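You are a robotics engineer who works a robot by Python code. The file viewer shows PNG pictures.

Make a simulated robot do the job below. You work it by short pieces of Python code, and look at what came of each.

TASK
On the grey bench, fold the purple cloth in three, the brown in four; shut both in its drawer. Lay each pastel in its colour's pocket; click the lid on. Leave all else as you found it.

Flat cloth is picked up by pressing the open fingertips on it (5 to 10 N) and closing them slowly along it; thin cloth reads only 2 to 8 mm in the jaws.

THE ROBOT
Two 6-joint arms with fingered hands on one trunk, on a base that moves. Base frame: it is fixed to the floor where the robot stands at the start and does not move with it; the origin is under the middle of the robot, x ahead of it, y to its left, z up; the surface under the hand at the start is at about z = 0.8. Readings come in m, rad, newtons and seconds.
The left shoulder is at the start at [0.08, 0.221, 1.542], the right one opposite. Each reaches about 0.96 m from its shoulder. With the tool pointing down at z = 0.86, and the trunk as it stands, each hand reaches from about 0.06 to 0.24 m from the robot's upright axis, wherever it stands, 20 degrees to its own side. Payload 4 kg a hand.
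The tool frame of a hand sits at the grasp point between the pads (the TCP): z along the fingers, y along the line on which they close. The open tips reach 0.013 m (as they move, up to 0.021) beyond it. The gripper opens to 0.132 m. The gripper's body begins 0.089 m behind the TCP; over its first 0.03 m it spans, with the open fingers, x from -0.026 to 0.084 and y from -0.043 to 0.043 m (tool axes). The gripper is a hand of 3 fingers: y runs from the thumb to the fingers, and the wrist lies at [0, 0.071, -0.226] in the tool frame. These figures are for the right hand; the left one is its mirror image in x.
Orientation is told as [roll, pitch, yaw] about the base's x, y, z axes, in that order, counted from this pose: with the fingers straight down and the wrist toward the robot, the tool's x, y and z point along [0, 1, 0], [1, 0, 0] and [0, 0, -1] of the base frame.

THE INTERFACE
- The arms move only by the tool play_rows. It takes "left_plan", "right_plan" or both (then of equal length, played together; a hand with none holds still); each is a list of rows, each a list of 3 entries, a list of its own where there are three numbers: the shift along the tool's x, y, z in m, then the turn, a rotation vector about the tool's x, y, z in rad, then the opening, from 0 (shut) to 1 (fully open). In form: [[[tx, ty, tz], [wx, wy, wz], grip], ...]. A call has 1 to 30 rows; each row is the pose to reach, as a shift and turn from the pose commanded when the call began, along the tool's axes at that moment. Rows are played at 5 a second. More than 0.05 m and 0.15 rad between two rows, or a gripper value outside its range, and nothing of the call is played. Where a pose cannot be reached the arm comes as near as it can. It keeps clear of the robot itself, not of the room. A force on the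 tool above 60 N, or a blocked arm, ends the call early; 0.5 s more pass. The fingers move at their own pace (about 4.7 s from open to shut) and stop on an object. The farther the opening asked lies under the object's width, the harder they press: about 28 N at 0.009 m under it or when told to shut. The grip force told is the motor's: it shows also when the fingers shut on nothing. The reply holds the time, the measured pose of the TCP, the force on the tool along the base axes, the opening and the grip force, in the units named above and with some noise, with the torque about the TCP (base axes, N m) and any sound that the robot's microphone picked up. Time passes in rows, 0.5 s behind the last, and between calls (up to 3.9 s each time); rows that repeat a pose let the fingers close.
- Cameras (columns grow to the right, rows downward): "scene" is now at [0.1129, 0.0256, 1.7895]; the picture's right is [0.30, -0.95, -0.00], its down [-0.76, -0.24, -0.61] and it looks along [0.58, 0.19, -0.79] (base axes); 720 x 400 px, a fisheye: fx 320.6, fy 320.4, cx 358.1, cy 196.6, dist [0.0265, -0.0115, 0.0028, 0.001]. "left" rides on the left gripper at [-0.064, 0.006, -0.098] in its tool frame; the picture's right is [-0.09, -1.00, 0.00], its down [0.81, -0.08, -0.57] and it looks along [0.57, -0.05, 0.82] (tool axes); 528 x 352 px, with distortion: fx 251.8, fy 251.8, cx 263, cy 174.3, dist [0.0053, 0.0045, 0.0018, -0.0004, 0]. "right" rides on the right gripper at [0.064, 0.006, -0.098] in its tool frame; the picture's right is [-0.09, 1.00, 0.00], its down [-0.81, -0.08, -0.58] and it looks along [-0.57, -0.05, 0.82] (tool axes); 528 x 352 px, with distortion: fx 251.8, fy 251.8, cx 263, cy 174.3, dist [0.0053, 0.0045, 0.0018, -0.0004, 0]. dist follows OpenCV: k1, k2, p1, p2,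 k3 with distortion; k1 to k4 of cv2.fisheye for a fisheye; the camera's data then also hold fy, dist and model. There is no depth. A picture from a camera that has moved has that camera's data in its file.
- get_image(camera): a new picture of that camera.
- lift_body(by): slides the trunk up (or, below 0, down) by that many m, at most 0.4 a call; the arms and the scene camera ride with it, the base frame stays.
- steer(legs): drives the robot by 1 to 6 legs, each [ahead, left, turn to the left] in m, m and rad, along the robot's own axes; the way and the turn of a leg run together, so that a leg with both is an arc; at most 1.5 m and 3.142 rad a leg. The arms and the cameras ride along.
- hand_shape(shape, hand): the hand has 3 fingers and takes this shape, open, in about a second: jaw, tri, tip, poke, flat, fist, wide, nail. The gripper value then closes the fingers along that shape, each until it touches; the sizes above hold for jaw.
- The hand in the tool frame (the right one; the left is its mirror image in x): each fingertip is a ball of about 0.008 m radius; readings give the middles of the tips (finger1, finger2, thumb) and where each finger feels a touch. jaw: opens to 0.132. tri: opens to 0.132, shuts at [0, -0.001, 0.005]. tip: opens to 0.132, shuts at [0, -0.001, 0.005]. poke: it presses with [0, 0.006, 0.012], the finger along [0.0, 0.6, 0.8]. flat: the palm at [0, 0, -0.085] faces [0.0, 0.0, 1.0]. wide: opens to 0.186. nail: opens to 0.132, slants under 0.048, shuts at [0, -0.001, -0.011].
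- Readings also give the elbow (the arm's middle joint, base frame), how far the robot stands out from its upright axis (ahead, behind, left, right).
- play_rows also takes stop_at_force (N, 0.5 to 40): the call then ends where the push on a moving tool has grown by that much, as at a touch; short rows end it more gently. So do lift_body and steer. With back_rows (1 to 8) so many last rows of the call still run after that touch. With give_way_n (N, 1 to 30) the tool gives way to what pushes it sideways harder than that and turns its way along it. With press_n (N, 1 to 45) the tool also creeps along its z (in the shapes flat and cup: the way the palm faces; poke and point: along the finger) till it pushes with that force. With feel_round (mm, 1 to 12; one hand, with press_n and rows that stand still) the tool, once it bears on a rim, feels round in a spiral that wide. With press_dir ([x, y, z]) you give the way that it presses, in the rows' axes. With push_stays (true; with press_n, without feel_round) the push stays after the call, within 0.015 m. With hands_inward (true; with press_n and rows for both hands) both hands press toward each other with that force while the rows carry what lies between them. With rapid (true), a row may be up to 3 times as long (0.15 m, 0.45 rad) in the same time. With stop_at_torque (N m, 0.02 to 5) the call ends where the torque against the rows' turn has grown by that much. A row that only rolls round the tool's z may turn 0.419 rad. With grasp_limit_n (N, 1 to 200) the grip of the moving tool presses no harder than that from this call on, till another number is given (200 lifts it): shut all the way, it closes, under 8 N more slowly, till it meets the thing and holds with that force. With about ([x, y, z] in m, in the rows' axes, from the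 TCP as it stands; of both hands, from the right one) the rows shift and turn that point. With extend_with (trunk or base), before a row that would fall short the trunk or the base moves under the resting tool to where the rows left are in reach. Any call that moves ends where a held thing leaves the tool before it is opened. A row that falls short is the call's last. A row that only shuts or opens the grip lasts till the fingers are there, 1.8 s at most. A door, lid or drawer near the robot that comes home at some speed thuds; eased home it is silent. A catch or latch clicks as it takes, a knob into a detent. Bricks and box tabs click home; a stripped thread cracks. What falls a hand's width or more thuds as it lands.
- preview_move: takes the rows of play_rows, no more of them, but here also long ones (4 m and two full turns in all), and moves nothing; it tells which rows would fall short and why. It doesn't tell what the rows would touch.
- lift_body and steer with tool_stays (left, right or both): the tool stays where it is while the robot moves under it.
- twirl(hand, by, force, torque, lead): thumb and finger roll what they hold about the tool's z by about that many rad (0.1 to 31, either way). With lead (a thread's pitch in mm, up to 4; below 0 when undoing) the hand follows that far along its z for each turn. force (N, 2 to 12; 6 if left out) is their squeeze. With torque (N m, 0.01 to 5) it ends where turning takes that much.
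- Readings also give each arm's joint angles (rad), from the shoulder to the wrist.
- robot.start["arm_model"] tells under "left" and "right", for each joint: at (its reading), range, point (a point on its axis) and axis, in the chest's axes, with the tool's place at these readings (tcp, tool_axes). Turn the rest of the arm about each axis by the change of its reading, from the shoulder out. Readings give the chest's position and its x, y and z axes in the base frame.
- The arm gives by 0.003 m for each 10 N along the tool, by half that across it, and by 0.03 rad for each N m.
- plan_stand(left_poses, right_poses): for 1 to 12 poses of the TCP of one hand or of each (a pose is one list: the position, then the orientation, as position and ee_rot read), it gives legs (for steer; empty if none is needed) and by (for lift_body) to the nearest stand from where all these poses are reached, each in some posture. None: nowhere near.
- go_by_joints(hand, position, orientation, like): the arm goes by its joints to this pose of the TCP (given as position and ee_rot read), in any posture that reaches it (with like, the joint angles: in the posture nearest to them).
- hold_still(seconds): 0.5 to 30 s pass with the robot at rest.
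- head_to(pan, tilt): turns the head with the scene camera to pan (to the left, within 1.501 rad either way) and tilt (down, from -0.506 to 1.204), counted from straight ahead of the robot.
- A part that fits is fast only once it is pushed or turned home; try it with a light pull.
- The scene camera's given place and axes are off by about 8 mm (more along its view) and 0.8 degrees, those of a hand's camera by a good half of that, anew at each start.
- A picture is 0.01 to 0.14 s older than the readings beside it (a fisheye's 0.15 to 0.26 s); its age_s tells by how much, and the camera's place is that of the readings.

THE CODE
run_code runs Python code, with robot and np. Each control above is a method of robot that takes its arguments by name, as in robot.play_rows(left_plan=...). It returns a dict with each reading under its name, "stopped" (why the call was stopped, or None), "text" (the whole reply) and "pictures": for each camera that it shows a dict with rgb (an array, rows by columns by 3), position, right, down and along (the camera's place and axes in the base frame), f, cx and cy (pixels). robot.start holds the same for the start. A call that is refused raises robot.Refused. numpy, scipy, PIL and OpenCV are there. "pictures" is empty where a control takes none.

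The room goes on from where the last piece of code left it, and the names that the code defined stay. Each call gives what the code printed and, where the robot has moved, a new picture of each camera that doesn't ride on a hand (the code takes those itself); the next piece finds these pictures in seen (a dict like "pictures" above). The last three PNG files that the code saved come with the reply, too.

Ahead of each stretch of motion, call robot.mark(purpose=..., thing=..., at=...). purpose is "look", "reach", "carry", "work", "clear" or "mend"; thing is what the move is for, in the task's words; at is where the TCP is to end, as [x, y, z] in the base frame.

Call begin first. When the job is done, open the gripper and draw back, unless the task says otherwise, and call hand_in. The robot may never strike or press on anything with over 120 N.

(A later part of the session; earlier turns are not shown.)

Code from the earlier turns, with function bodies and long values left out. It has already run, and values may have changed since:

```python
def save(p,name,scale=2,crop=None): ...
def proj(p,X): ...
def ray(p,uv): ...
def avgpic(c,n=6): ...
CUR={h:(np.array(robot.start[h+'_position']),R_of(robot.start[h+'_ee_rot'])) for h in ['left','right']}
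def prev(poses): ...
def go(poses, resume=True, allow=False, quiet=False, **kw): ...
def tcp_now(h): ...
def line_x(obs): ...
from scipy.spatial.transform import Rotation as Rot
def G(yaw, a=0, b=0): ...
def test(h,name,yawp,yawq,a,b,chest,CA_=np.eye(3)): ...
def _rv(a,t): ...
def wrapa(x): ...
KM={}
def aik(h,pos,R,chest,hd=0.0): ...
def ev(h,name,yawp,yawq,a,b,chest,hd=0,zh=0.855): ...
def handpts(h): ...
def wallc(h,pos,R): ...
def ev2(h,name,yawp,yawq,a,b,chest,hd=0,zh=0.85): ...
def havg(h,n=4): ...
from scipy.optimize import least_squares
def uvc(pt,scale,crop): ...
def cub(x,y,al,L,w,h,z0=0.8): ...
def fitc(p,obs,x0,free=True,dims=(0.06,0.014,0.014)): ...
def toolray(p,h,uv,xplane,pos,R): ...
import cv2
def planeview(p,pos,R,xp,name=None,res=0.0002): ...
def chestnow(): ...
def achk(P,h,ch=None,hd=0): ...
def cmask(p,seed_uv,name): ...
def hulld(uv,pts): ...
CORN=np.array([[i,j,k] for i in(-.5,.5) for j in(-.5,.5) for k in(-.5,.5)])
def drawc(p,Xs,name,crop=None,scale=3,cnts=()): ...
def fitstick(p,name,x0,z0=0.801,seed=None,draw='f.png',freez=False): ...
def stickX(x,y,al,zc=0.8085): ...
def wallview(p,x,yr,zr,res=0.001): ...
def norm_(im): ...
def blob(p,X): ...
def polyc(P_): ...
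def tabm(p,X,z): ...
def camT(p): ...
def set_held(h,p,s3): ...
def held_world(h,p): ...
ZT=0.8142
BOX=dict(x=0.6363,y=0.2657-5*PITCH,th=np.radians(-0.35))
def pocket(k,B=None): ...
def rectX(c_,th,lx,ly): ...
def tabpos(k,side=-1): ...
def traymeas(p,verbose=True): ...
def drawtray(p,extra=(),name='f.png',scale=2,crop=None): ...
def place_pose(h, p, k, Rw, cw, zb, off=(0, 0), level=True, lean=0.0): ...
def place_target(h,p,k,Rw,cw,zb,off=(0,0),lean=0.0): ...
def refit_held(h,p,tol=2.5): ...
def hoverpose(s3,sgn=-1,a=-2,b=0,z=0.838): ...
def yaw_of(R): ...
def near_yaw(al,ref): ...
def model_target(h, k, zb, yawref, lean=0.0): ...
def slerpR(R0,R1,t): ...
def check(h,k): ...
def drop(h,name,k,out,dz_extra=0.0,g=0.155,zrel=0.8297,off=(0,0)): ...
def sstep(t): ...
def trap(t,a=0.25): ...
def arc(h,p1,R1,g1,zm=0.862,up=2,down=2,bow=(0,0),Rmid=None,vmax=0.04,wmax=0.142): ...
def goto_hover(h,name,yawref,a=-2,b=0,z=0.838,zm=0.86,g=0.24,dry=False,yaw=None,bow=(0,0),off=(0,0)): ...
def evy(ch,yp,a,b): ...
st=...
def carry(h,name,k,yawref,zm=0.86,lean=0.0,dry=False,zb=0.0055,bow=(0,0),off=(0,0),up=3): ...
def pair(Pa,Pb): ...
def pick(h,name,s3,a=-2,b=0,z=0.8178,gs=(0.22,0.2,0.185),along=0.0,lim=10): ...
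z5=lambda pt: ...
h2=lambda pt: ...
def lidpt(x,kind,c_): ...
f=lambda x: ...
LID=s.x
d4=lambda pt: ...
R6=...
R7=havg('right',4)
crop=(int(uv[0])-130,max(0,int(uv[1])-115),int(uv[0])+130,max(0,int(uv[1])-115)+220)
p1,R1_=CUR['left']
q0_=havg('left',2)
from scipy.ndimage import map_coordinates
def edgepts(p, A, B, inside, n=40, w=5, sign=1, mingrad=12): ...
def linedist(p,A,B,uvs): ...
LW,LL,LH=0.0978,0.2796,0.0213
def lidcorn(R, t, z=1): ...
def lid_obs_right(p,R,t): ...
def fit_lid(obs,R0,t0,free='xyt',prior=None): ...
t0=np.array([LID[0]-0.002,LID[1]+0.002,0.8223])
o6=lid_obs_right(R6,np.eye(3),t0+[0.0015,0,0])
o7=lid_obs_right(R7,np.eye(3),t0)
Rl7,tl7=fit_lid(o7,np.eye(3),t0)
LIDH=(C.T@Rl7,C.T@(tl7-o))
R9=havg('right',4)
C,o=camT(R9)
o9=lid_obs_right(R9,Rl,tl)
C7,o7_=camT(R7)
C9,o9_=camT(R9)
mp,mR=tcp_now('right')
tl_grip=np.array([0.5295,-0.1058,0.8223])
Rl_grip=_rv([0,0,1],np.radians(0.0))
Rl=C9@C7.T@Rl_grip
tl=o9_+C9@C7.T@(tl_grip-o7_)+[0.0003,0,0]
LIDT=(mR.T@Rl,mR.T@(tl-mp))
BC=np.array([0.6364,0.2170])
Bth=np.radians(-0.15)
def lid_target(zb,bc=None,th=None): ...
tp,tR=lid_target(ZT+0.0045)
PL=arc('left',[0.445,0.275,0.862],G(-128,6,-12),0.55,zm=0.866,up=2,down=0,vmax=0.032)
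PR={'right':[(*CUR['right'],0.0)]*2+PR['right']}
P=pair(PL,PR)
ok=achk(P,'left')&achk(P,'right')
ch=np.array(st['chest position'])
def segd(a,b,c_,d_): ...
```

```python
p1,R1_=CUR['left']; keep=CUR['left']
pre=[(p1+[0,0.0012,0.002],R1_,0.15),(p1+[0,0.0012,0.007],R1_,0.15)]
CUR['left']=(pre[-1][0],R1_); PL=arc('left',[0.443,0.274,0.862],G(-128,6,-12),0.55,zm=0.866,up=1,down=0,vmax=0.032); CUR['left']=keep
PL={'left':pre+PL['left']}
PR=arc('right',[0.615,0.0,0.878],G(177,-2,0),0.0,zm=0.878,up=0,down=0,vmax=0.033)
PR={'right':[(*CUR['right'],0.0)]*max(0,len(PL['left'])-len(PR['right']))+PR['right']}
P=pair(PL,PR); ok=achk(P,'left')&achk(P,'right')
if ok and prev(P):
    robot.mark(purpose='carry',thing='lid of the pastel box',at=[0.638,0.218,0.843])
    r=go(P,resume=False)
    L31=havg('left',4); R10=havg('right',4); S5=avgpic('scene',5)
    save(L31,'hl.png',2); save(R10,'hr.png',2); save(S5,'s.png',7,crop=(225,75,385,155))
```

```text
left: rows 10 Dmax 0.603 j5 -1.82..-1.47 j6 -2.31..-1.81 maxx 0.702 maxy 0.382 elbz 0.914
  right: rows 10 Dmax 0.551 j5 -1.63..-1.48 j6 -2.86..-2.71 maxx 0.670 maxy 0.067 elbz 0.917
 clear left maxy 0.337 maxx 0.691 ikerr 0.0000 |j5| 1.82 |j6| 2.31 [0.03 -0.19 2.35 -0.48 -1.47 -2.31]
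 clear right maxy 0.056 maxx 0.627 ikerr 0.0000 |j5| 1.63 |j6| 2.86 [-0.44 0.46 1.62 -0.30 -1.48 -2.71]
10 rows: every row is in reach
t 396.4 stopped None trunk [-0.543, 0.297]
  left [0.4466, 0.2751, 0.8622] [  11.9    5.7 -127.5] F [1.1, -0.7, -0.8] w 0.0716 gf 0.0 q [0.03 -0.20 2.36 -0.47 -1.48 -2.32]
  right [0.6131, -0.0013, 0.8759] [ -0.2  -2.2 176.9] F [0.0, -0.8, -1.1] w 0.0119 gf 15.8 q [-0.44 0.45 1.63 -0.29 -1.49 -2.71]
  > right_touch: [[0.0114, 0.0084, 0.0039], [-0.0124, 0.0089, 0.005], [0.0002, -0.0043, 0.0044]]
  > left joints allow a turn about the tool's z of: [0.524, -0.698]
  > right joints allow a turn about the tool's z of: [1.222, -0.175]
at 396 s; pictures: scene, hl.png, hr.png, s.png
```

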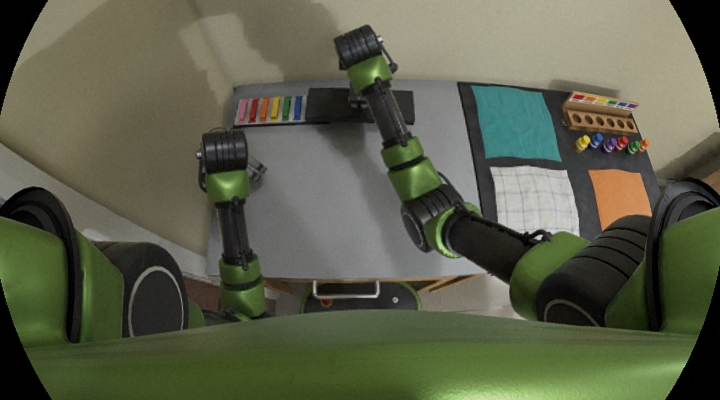

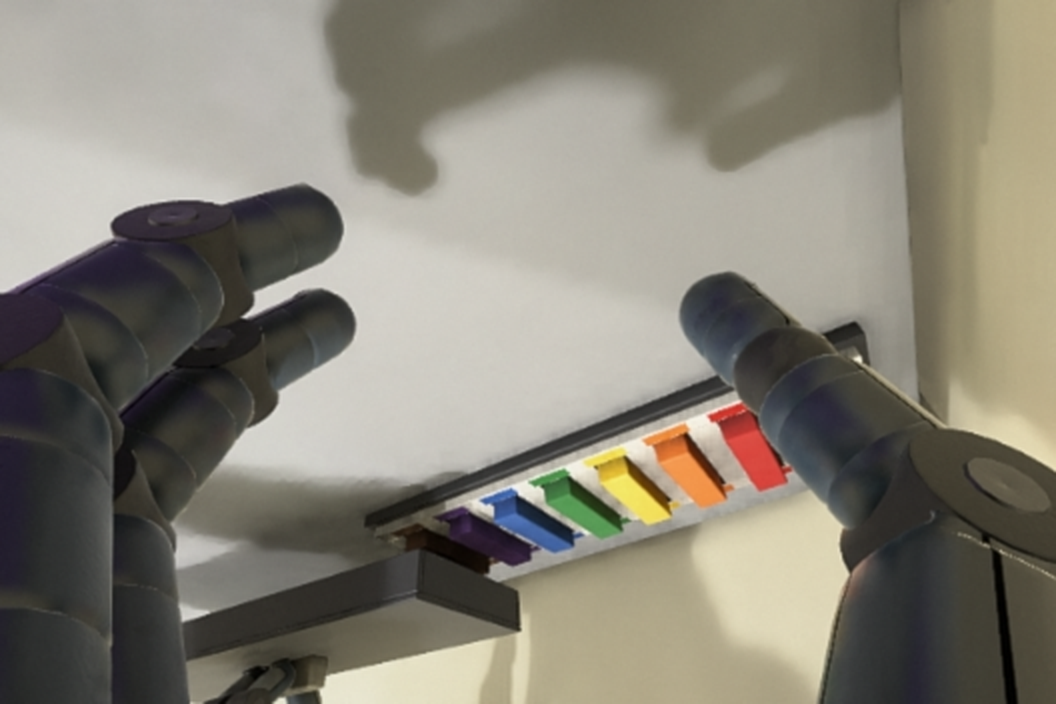

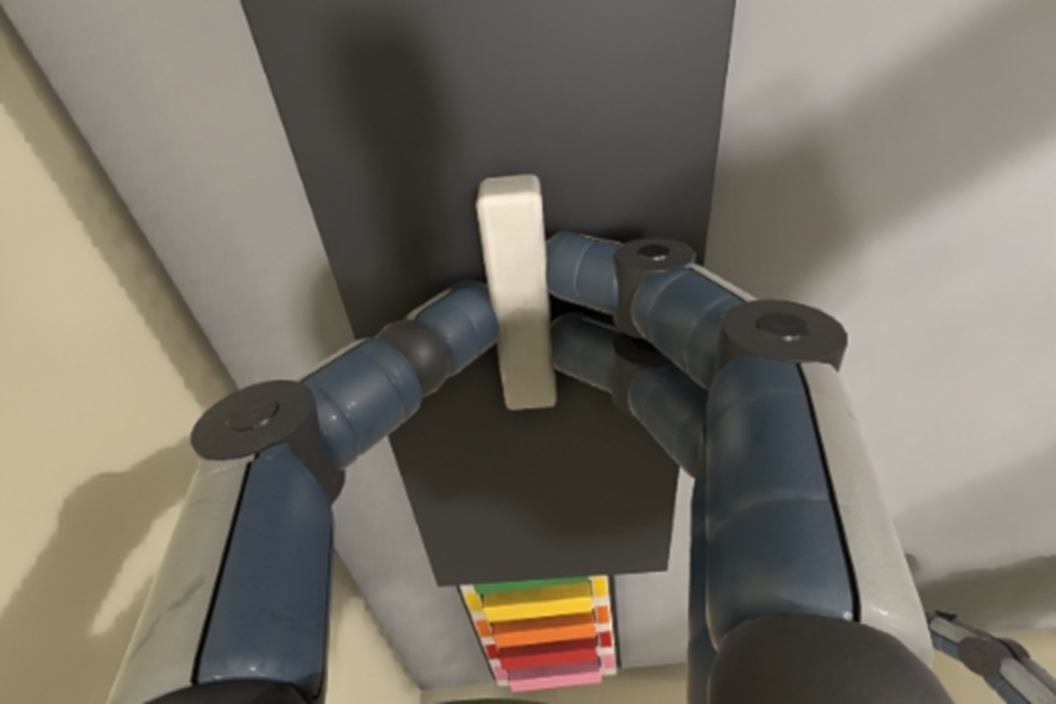

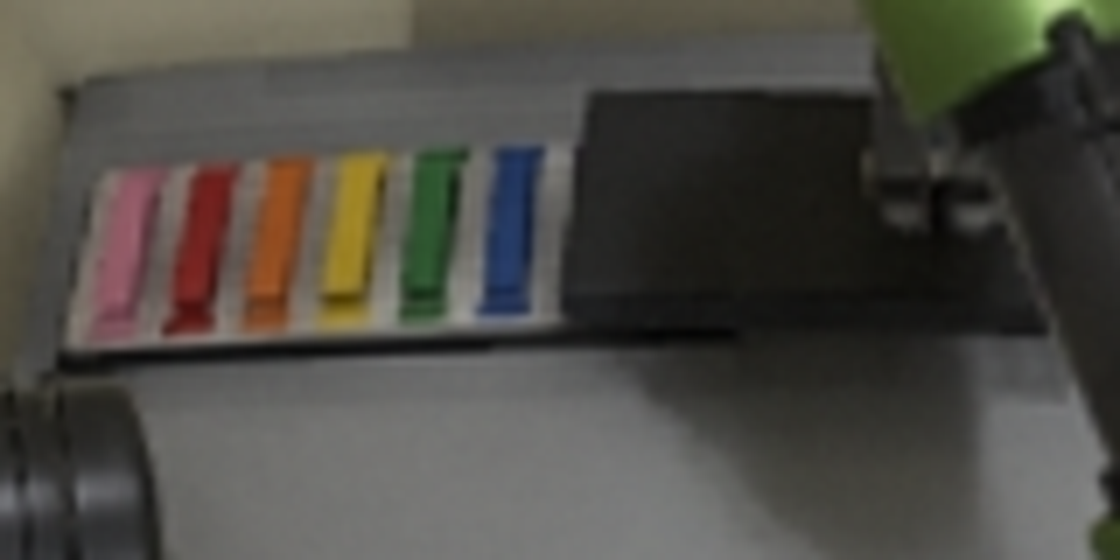

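```python
def boxX(bc,th,w,l,z0,z1): return (CORN*[w,l,z1-z0])@_rv([0,0,1],th).T+[bc[0],bc[1],(z0+z1)/2]
def lid_now():
    mp,mR=tcp_now('right'); return mR@LIDT[0],mp+mR@LIDT[1]
def lidbox(R,t): return (CORN*[LW,LL,LH]-[0,0,LH/2])@R.T+t
Rl,tl=lid_now(); print(tl.round(4),Rot.from_matrix(Rl).as_euler('xyz',degrees=True).round(2))
Ms=[boxX(BC,Bth,0.098,0.28,0.801,0.807),rectX(np.array([*BC,ZT]),Bth,0.089,0.27),lidbox(Rl,tl)]
drawc(L31,Ms,'hl.png',scale=4,crop=(90,150,450,352))
drawc(R10,Ms[:2]+[np.array(lidcorn(Rl,tl))[[2,3]]],'hr.png',scale=9,crop=(205,272,350,352))
save(R10,'hr2.png',9,crop=(205,272,350,352))
```

```text
[ 0.612 -0.001  0.861] [ 0.28  0.33 -3.08]
at 396 s; pictures: hl.png, hr.png, hr2.png
```

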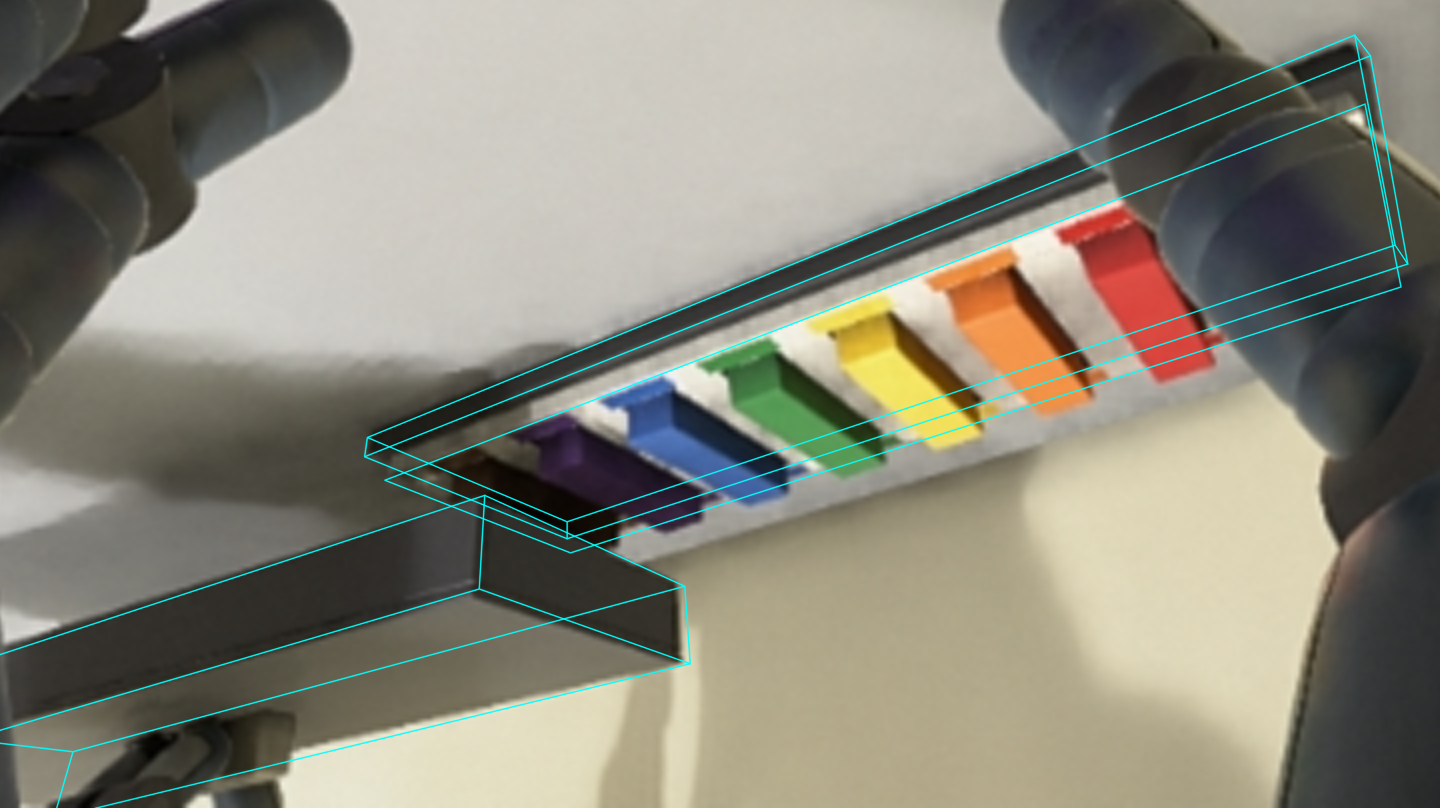

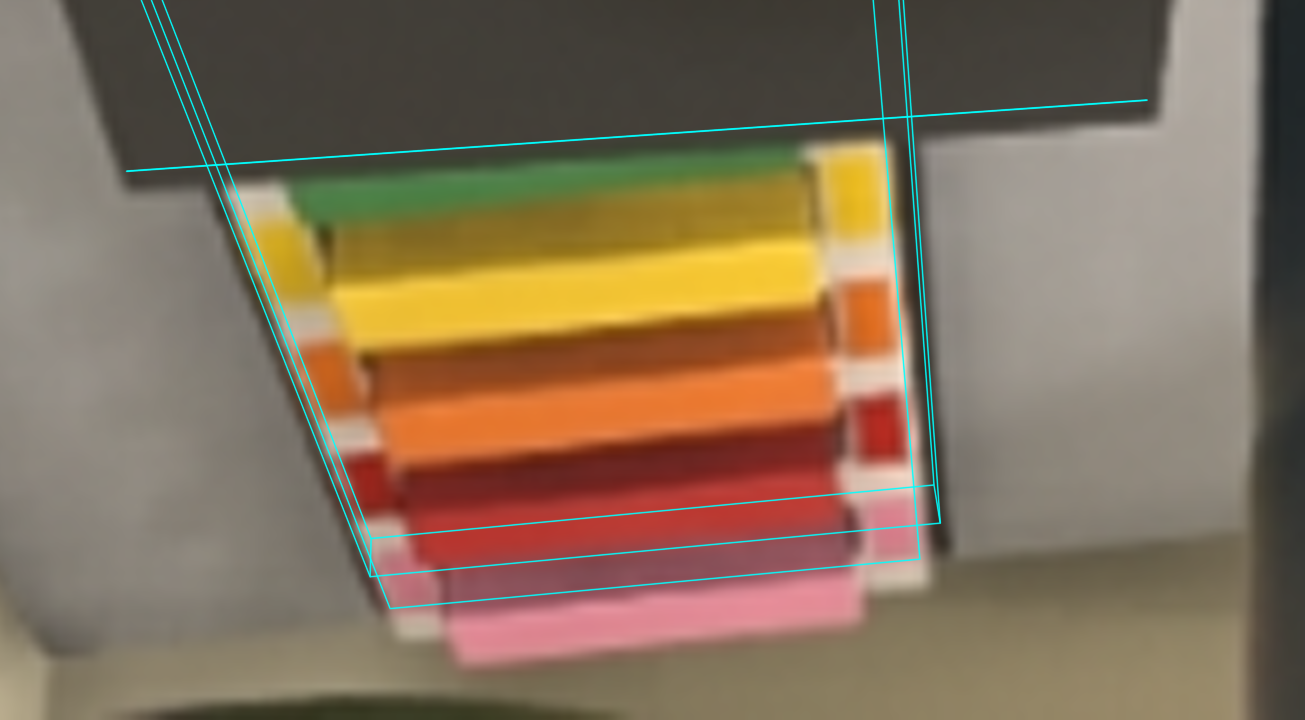

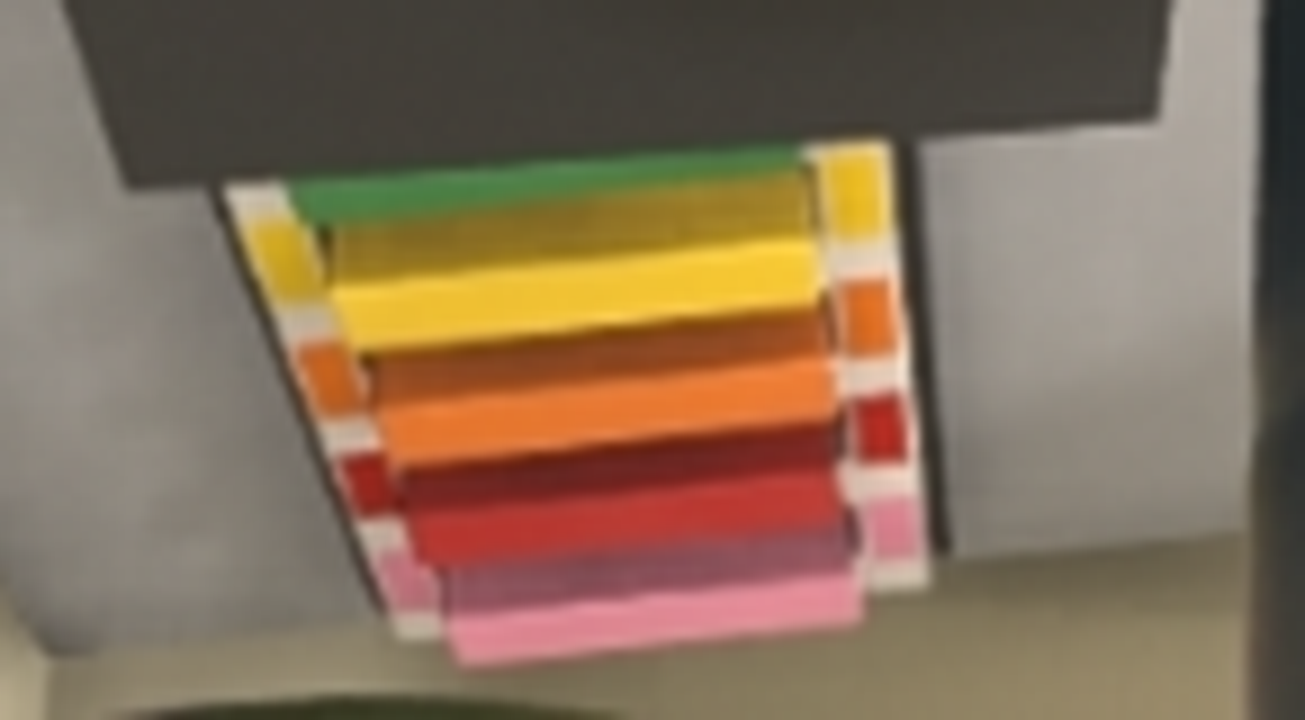

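```python
tp,tR=lid_target(ZT+0.0035)
P=arc('right',tp,tR,0.0,zm=0.876,up=0,down=3,vmax=0.033)
for p_,R,g in P['right']: print(np.round(p_,4).tolist(),end=' ')
if achk(P,'right') and prev(P):
    r=go(P,resume=False)
    L32=havg('left',5); R11=havg('right',3); S6=avgpic('scene',5)
    Rl,tl=lid_now(); print(tl.round(4).tolist(),Rot.from_matrix(Rl).as_euler('xyz',degrees=True).round(2))
    Ms=[boxX(BC,Bth,0.098,0.28,0.801,0.807),rectX(np.array([*BC,ZT]),Bth,0.089,0.27),lidbox(Rl,tl)]
    drawc(L32,Ms,'hl.png',scale=5,crop=(165,150,450,310)); save(L32,'hl2.png',5,crop=(165,150,450,310))
```

```text
[0.6154, 0.0175, 0.8763] [0.6187, 0.0468, 0.876] [0.6222, 0.0775, 0.876] [0.6257, 0.1082, 0.876] [0.6291, 0.139, 0.876] [0.6326, 0.1697, 0.876] [0.6359, 0.199, 0.8748] [0.6378, 0.2157, 0.8703] [0.6381, 0.2184, 0.8637] [0.6381, 0.2184, 0.8572] [0.6381, 0.2184, 0.8536]   right: rows 11 Dmax 0.693 j5 -1.47..-1.18 j6 -2.68..-2.34 maxx 0.694 maxy 0.285 elbz 0.978
 clear right maxy 0.274 maxx 0.655 ikerr 0.0000 |j5| 1.47 |j6| 2.68 [-0.73 0.89 0.78 -0.47 -1.18 -2.34]
11 rows: every row is in reach
t 399.6 stopped None trunk [-0.543, 0.297]
  right [0.6379, 0.2183, 0.8522] [ -0.1  -1.7 179.9] F [0.3, -0.7, -1.4] w 0.0119 gf 16.0 q [-0.73 0.87 0.82 -0.46 -1.20 -2.35]
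  > right_touch: [[0.0117, 0.0092, 0.0048], [-0.0116, 0.0085, 0.0046], [0.0002, -0.0051, 0.0037]]
  > right joints allow a turn about the tool's z of: [0.524, -0.524]
[0.6367, 0.2184, 0.8376] [ 0.16 -0.16 -0.08]
at 400 s; pictures: scene, hl.png, hl2.png
```

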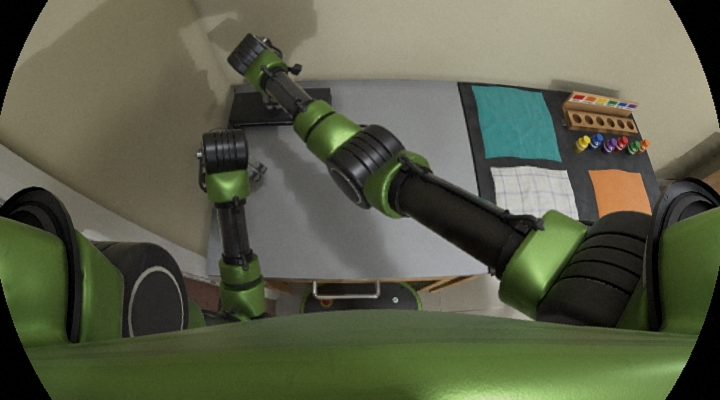

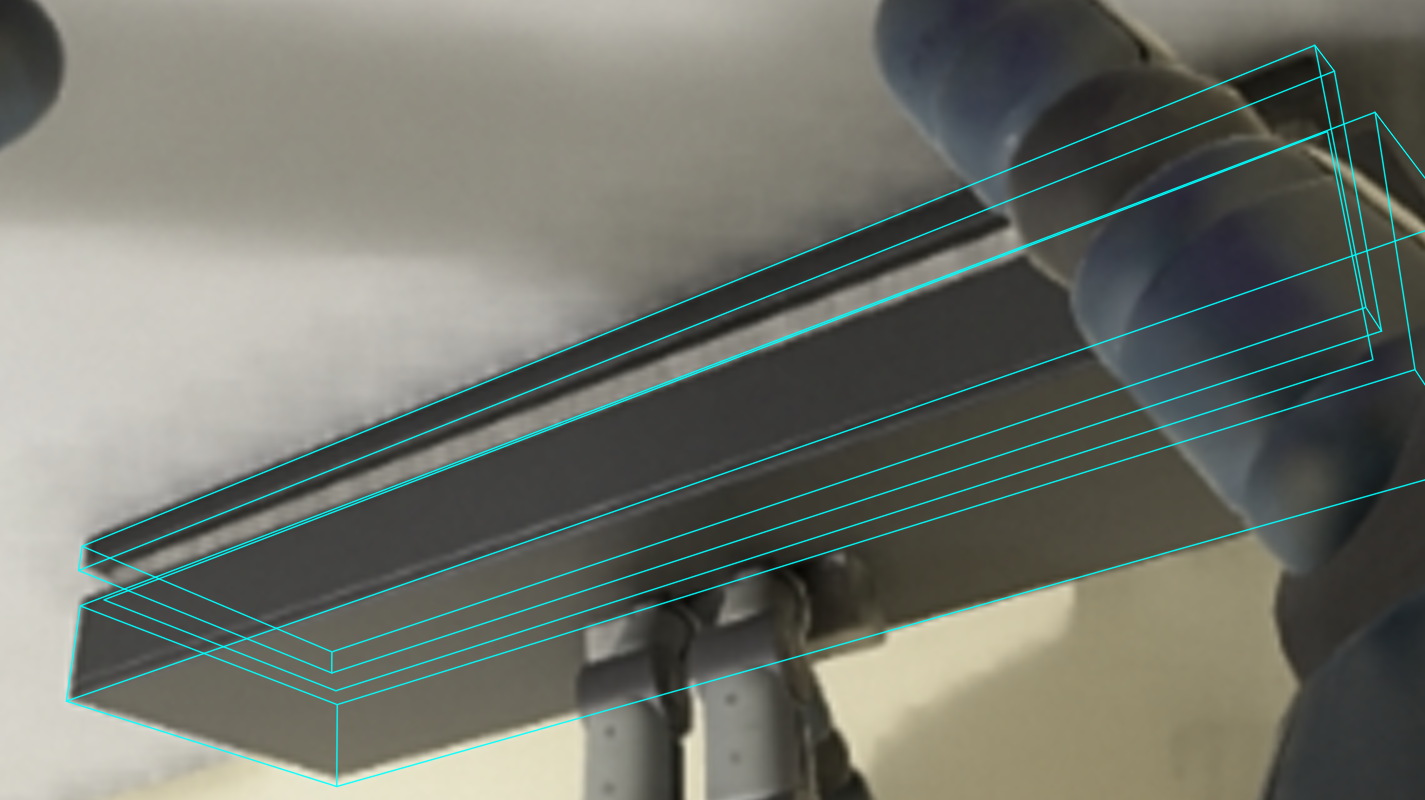

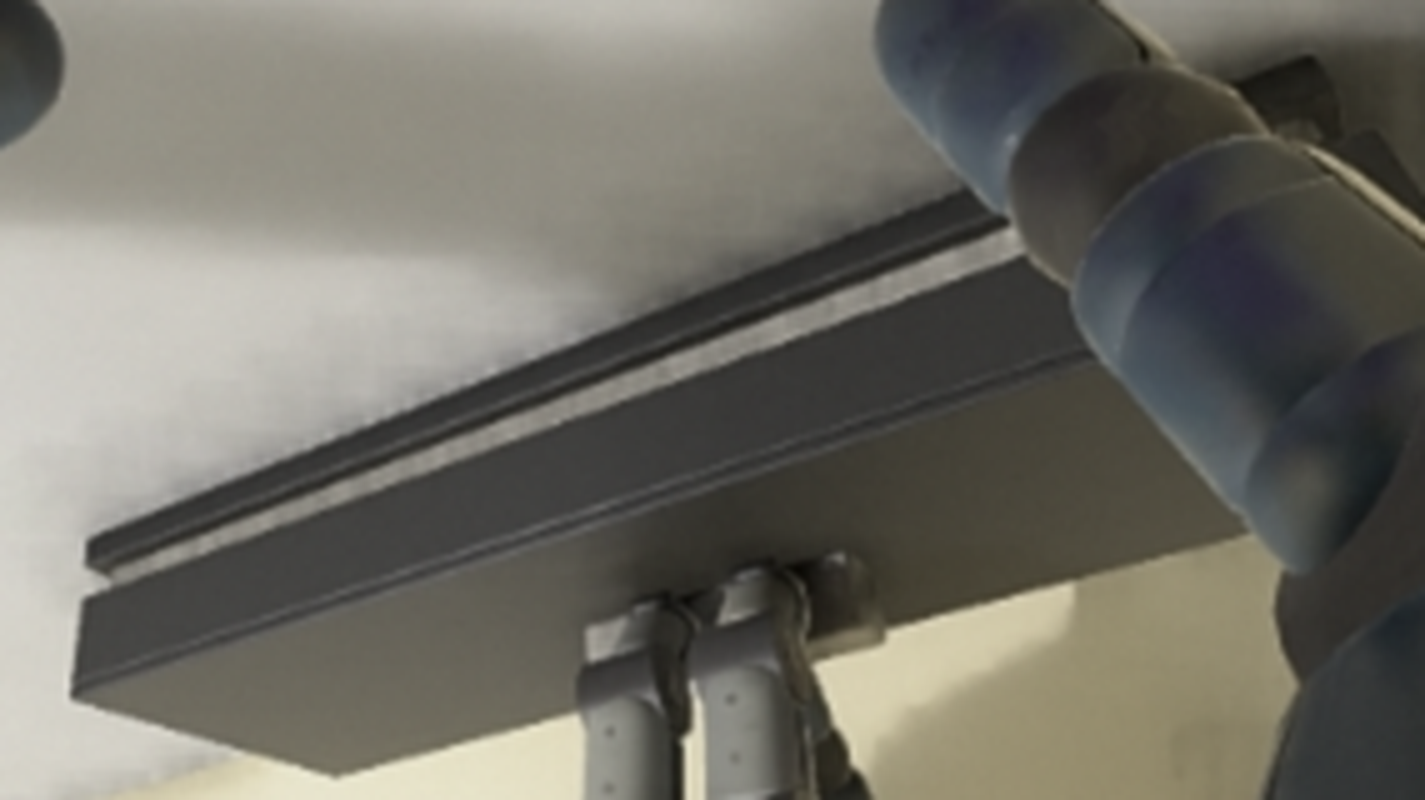

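```python
p1,R1_=CUR['right']; Rn=_rv([1,0,0],np.radians(-0.3))@_rv([0,1,0],np.radians(0.1))@R1_
robot.mark(purpose='carry',thing='lid of the pastel box',at=[0.6377,0.217,0.843])
rows=[(p1+[-0.0003,-0.0013,-d],Rn,0.0) for d in (0.001,0.003,0.0055,0.008,0.0105,0.013)]
r=go({'right':rows},resume=False,allow=True,stop_at_force=4)
L33=havg('left',4); save(L33,'hl2.png',5,crop=(165,150,450,310))
Rl,tl=lid_now(); print(tl.round(4).tolist(),Rot.from_matrix(Rl).as_euler('xyz',degrees=True).round(2), r['right_torque'])
```

```text
t 401.3 stopped stopped in row 6 (right hand): the force on the tool changed by as much as was asked; the commanded pose now lies on the row's line, as far along as the tool got trunk [-0.543, 0.297]
  right [0.6377, 0.2176, 0.8461] [  0.4  -1.6 179.9] F [-0.4, -0.1, 0.9] w 0.0122 gf 15.9 q [-0.73 0.87 0.79 -0.47 -1.18 -2.34]
  > right_touch: [[0.0121, 0.0094, 0.0046], [-0.0124, 0.0085, 0.0045], [-0.0014, -0.006, 0.0057]]
  > right joints allow a turn about the tool's z of: [0.524, -0.524]
  > stopped in row 6 (right hand): the force on the tool changed by as much as was asked; the commanded pose now lies on the row's line, as far along as the tool got
[0.6367, 0.2175, 0.8315] [-0.37 -0.2  -0.08] [0.02, -0.02, 0.01]
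at 401 s; pictures: scene, hl2.png
```

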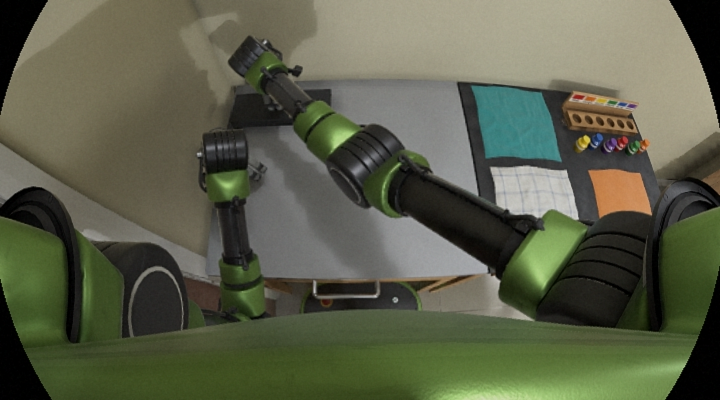

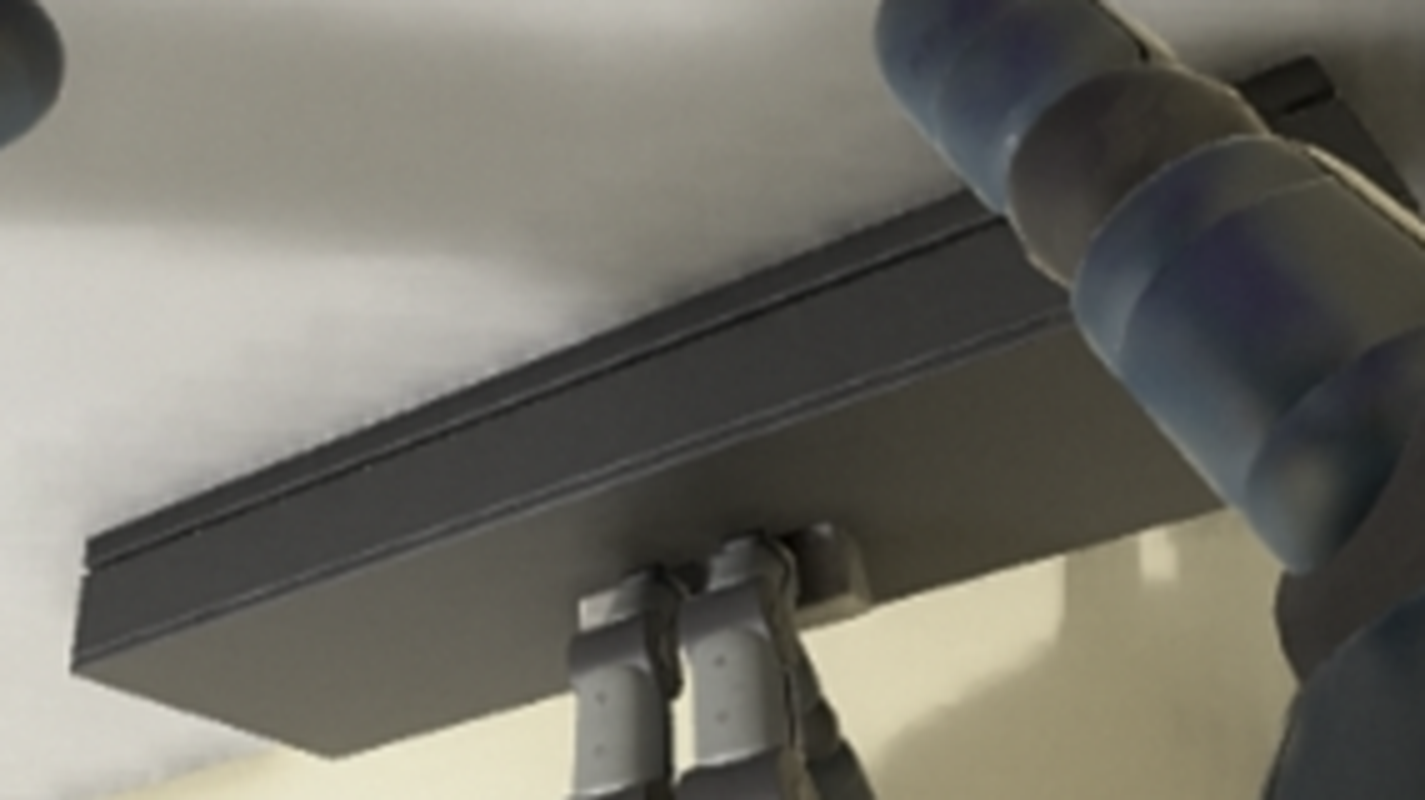

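```python
p1,R1_=CUR['right']
robot.mark(purpose='work',thing='lid of the pastel box',at=(p1-[0,0,0.003]).tolist())
r=go({'right':[(p1,R1_,0.0)]*6},resume=False,allow=True,press_n=25)
print([l for l in r['text'].split('\n') if 'heard' in l or 'press' in l], r['right_fingertips'])
L34=havg('left',4); save(L34,'hl2.png',5,crop=(165,150,450,310))
```

```text
t 402.7 stopped None trunk [-0.543, 0.297]
  right [0.6386, 0.2177, 0.8438] [  0.   -1.2 179.9] F [-2.1, -3.3, 22.6] w 0.014 gf 16.2 q [-0.73 0.88 0.77 -0.47 -1.16 -2.33]
  > left_mean force: [0.92, -0.72, -0.92]
  > right_mean force: [-1.43, -1.6, 15.39]
  > right_touch: [[0.0122, 0.0097, 0.0049], [-0.0117, 0.0116, 0.0081], [-0.0002, -0.0071, 0.0063]]
  > right joints allow a turn about the tool's z of: [0.349, -0.524]
  > heard: snap
['heard: snap'] [[0.0118, 0.0152, 0.0042], [-0.0122, 0.0142, 0.0038], [-0.0002, -0.0102, 0.0024]]
at 403 s; pictures: scene, hl2.png
```

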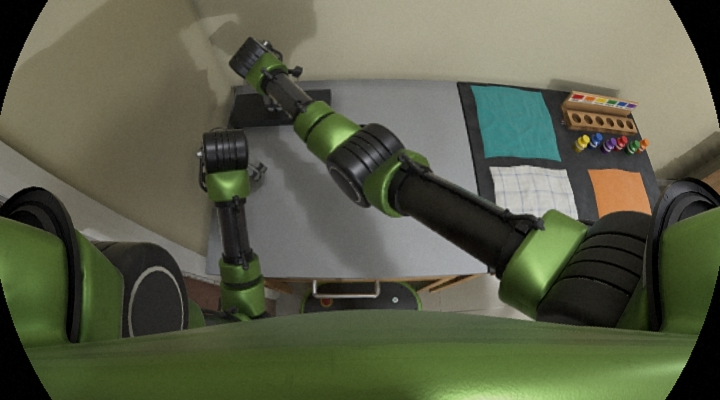

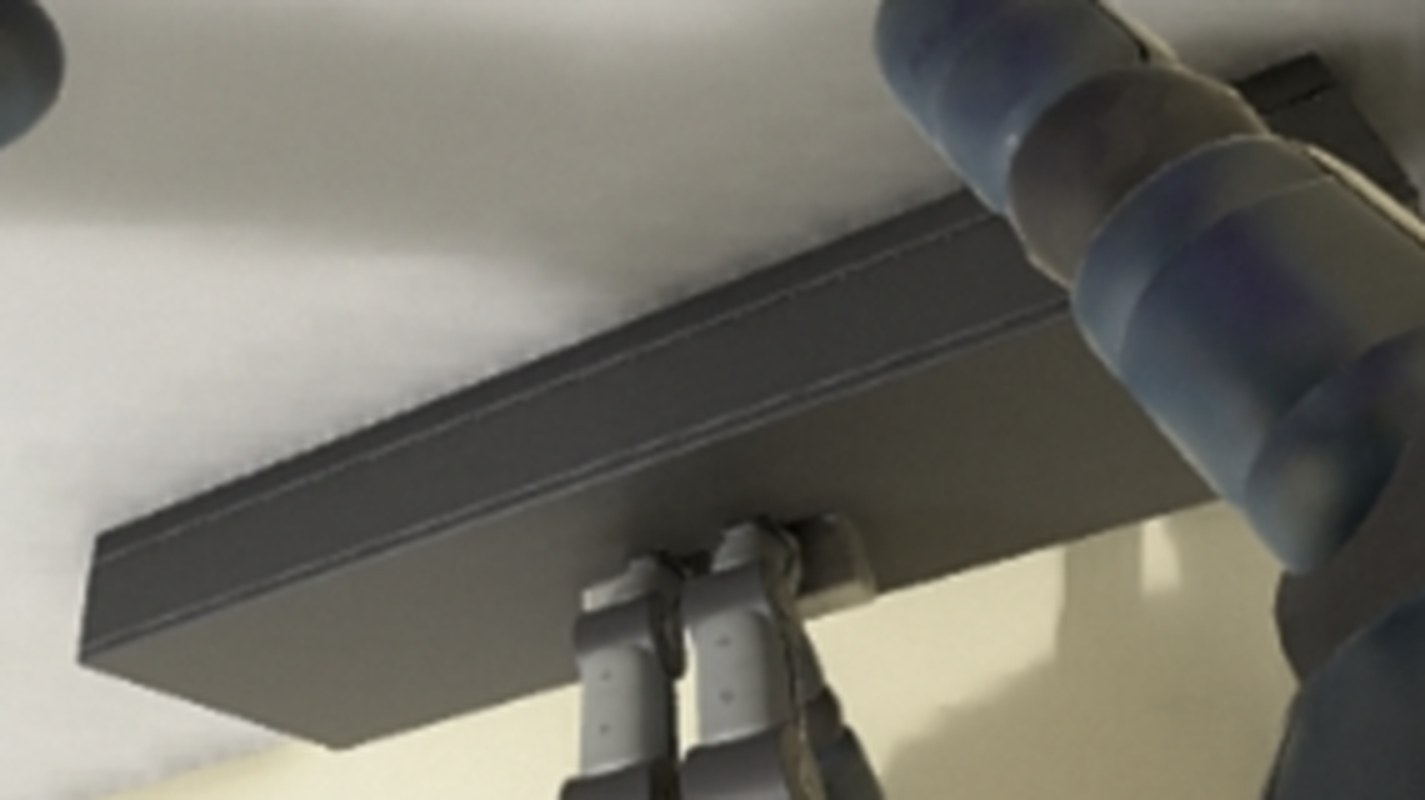

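```python
print(CUR['right'][0],tcp_now('right')[0])
p1,R1_=CUR['right']
robot.mark(purpose='work',thing='lid of the pastel box',at=[0.638,0.2177,0.847])
r=go({'right':[(p1+[0,0,d],R1_,0.0) for d in (0.002,0.004,0.005,0.005)]},resume=False,allow=True)
L35=havg('left',4); save(L35,'hl2.png',5,crop=(165,150,450,310))
```

```text
[0.639 0.218 0.844] [0.639 0.219 0.844]
t 403.6 stopped None trunk [-0.543, 0.297]
  right [0.6386, 0.2177, 0.8439] [  0.2  -1.5 179.9] F [-1.6, -1.5, 13.7] w 0.014 gf 16.2 q [-0.73 0.88 0.77 -0.47 -1.16 -2.33]
  > right_touch: [[0.0113, 0.0102, 0.0041], [-0.0115, 0.0111, 0.0071], [0.0, -0.0058, 0.0069]]
  > right joints allow a turn about the tool's z of: [0.349, -0.524]
at 404 s; pictures: scene, hl2.png
```

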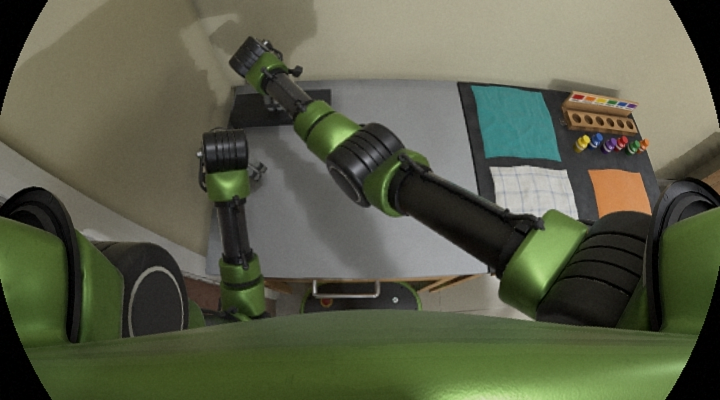

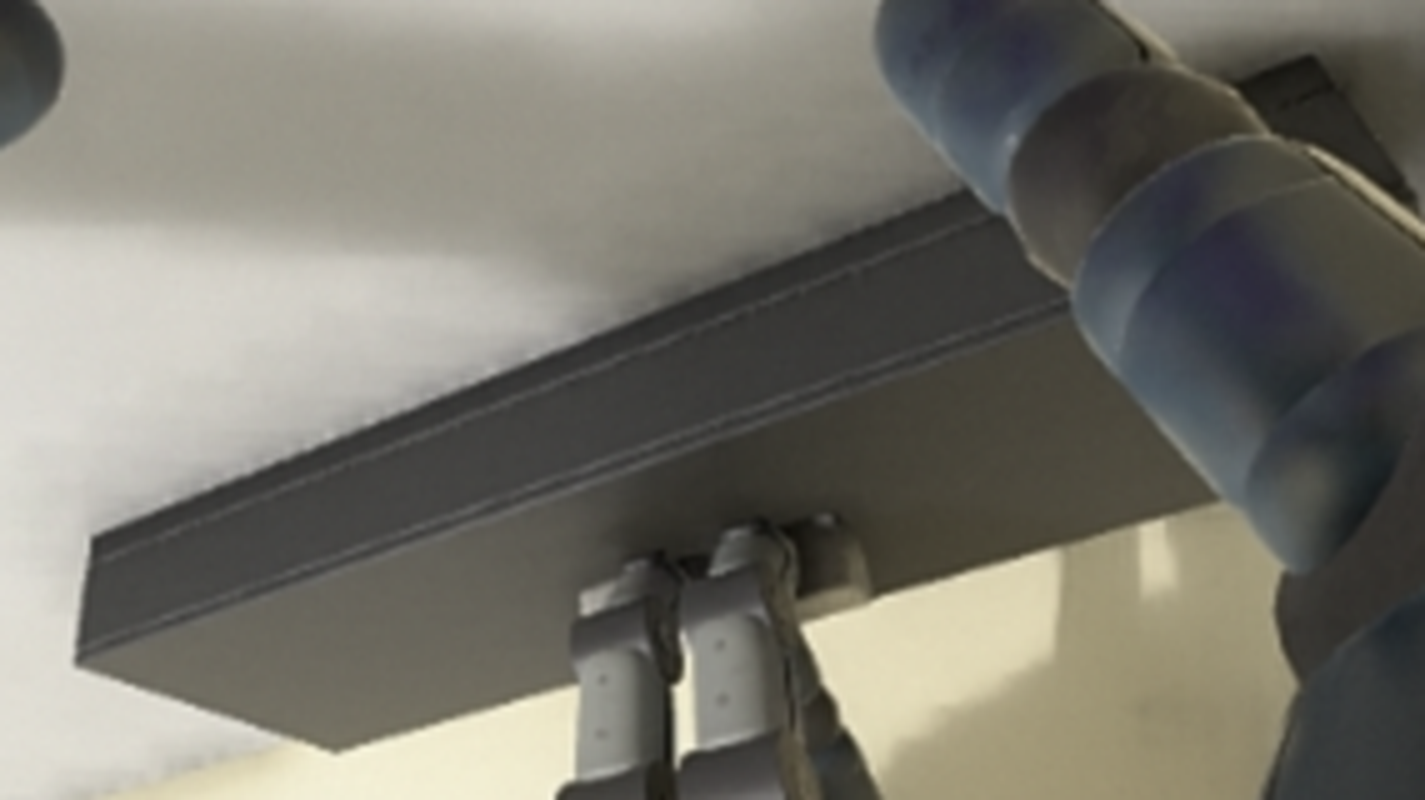

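```python
p1,R1_=CUR['right']
r=go({'right':[(p1+[0,0,d],R1_,0.0) for d in (0.003,0.006,0.0085,0.0098,0.0098)]},resume=False,allow=True)
L36=havg('left',4); save(L36,'hl2.png',5,crop=(165,150,450,310))
```

```text
t 404.7 stopped None trunk [-0.543, 0.297]
  right [0.6378, 0.2174, 0.8446] [  0.3  -1.8 179.9] F [2.4, 2.2, -1.8] w 0.0126 gf 15.3 q [-0.73 0.87 0.80 -0.47 -1.18 -2.34]
  > right_touch: [[0.0115, 0.0093, 0.0034], [-0.012, 0.0089, 0.0053], [0.0004, -0.0048, 0.003]]
  > right joints allow a turn about the tool's z of: [0.524, -0.524]
at 405 s; pictures: scene, hl2.png
```

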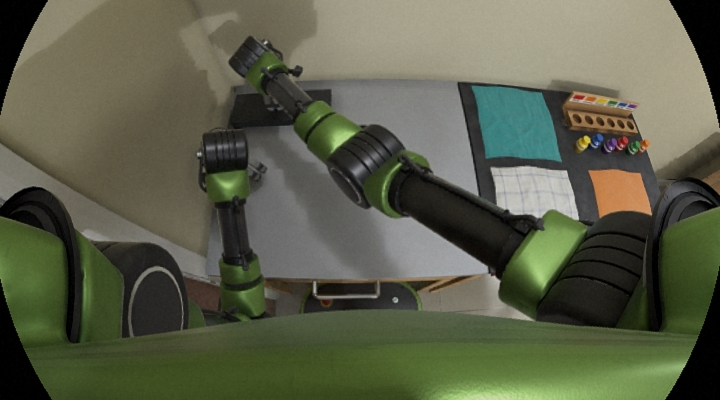

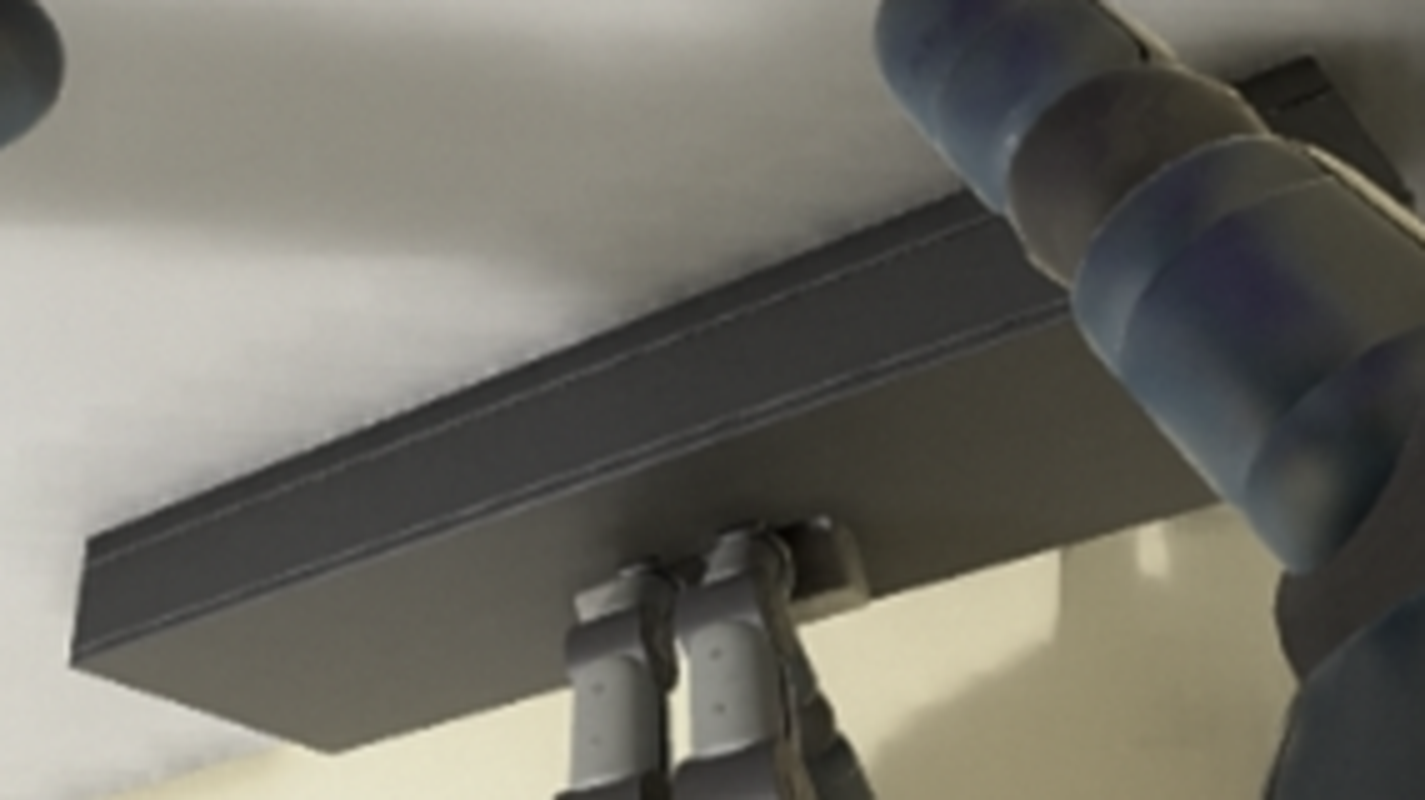

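```python
p1,R1_=CUR['right']
r=go({'right':[(p1+[0,0,d],R1_,0.0) for d in (0.0015,0.0028,0.0028)]},resume=False,allow=True)
L37=havg('left',4); save(L37,'hl2.png',5,crop=(165,150,450,310))
```

```text
t 405.7 stopped None trunk [-0.543, 0.297]
  right [0.637, 0.2167, 0.8457] [  0.5  -1.8 179.9] F [0.7, -1.0, -7.0] w 0.0122 gf 16.4 q [-0.73 0.87 0.81 -0.47 -1.19 -2.34]
  > right_touch: [[0.0118, 0.0092, 0.0051], [-0.0108, 0.0089, 0.0043], [0.0004, -0.0045, 0.0026]]
  > right joints allow a turn about the tool's z of: [0.524, -0.524]
at 406 s; pictures: scene, hl2.png
```

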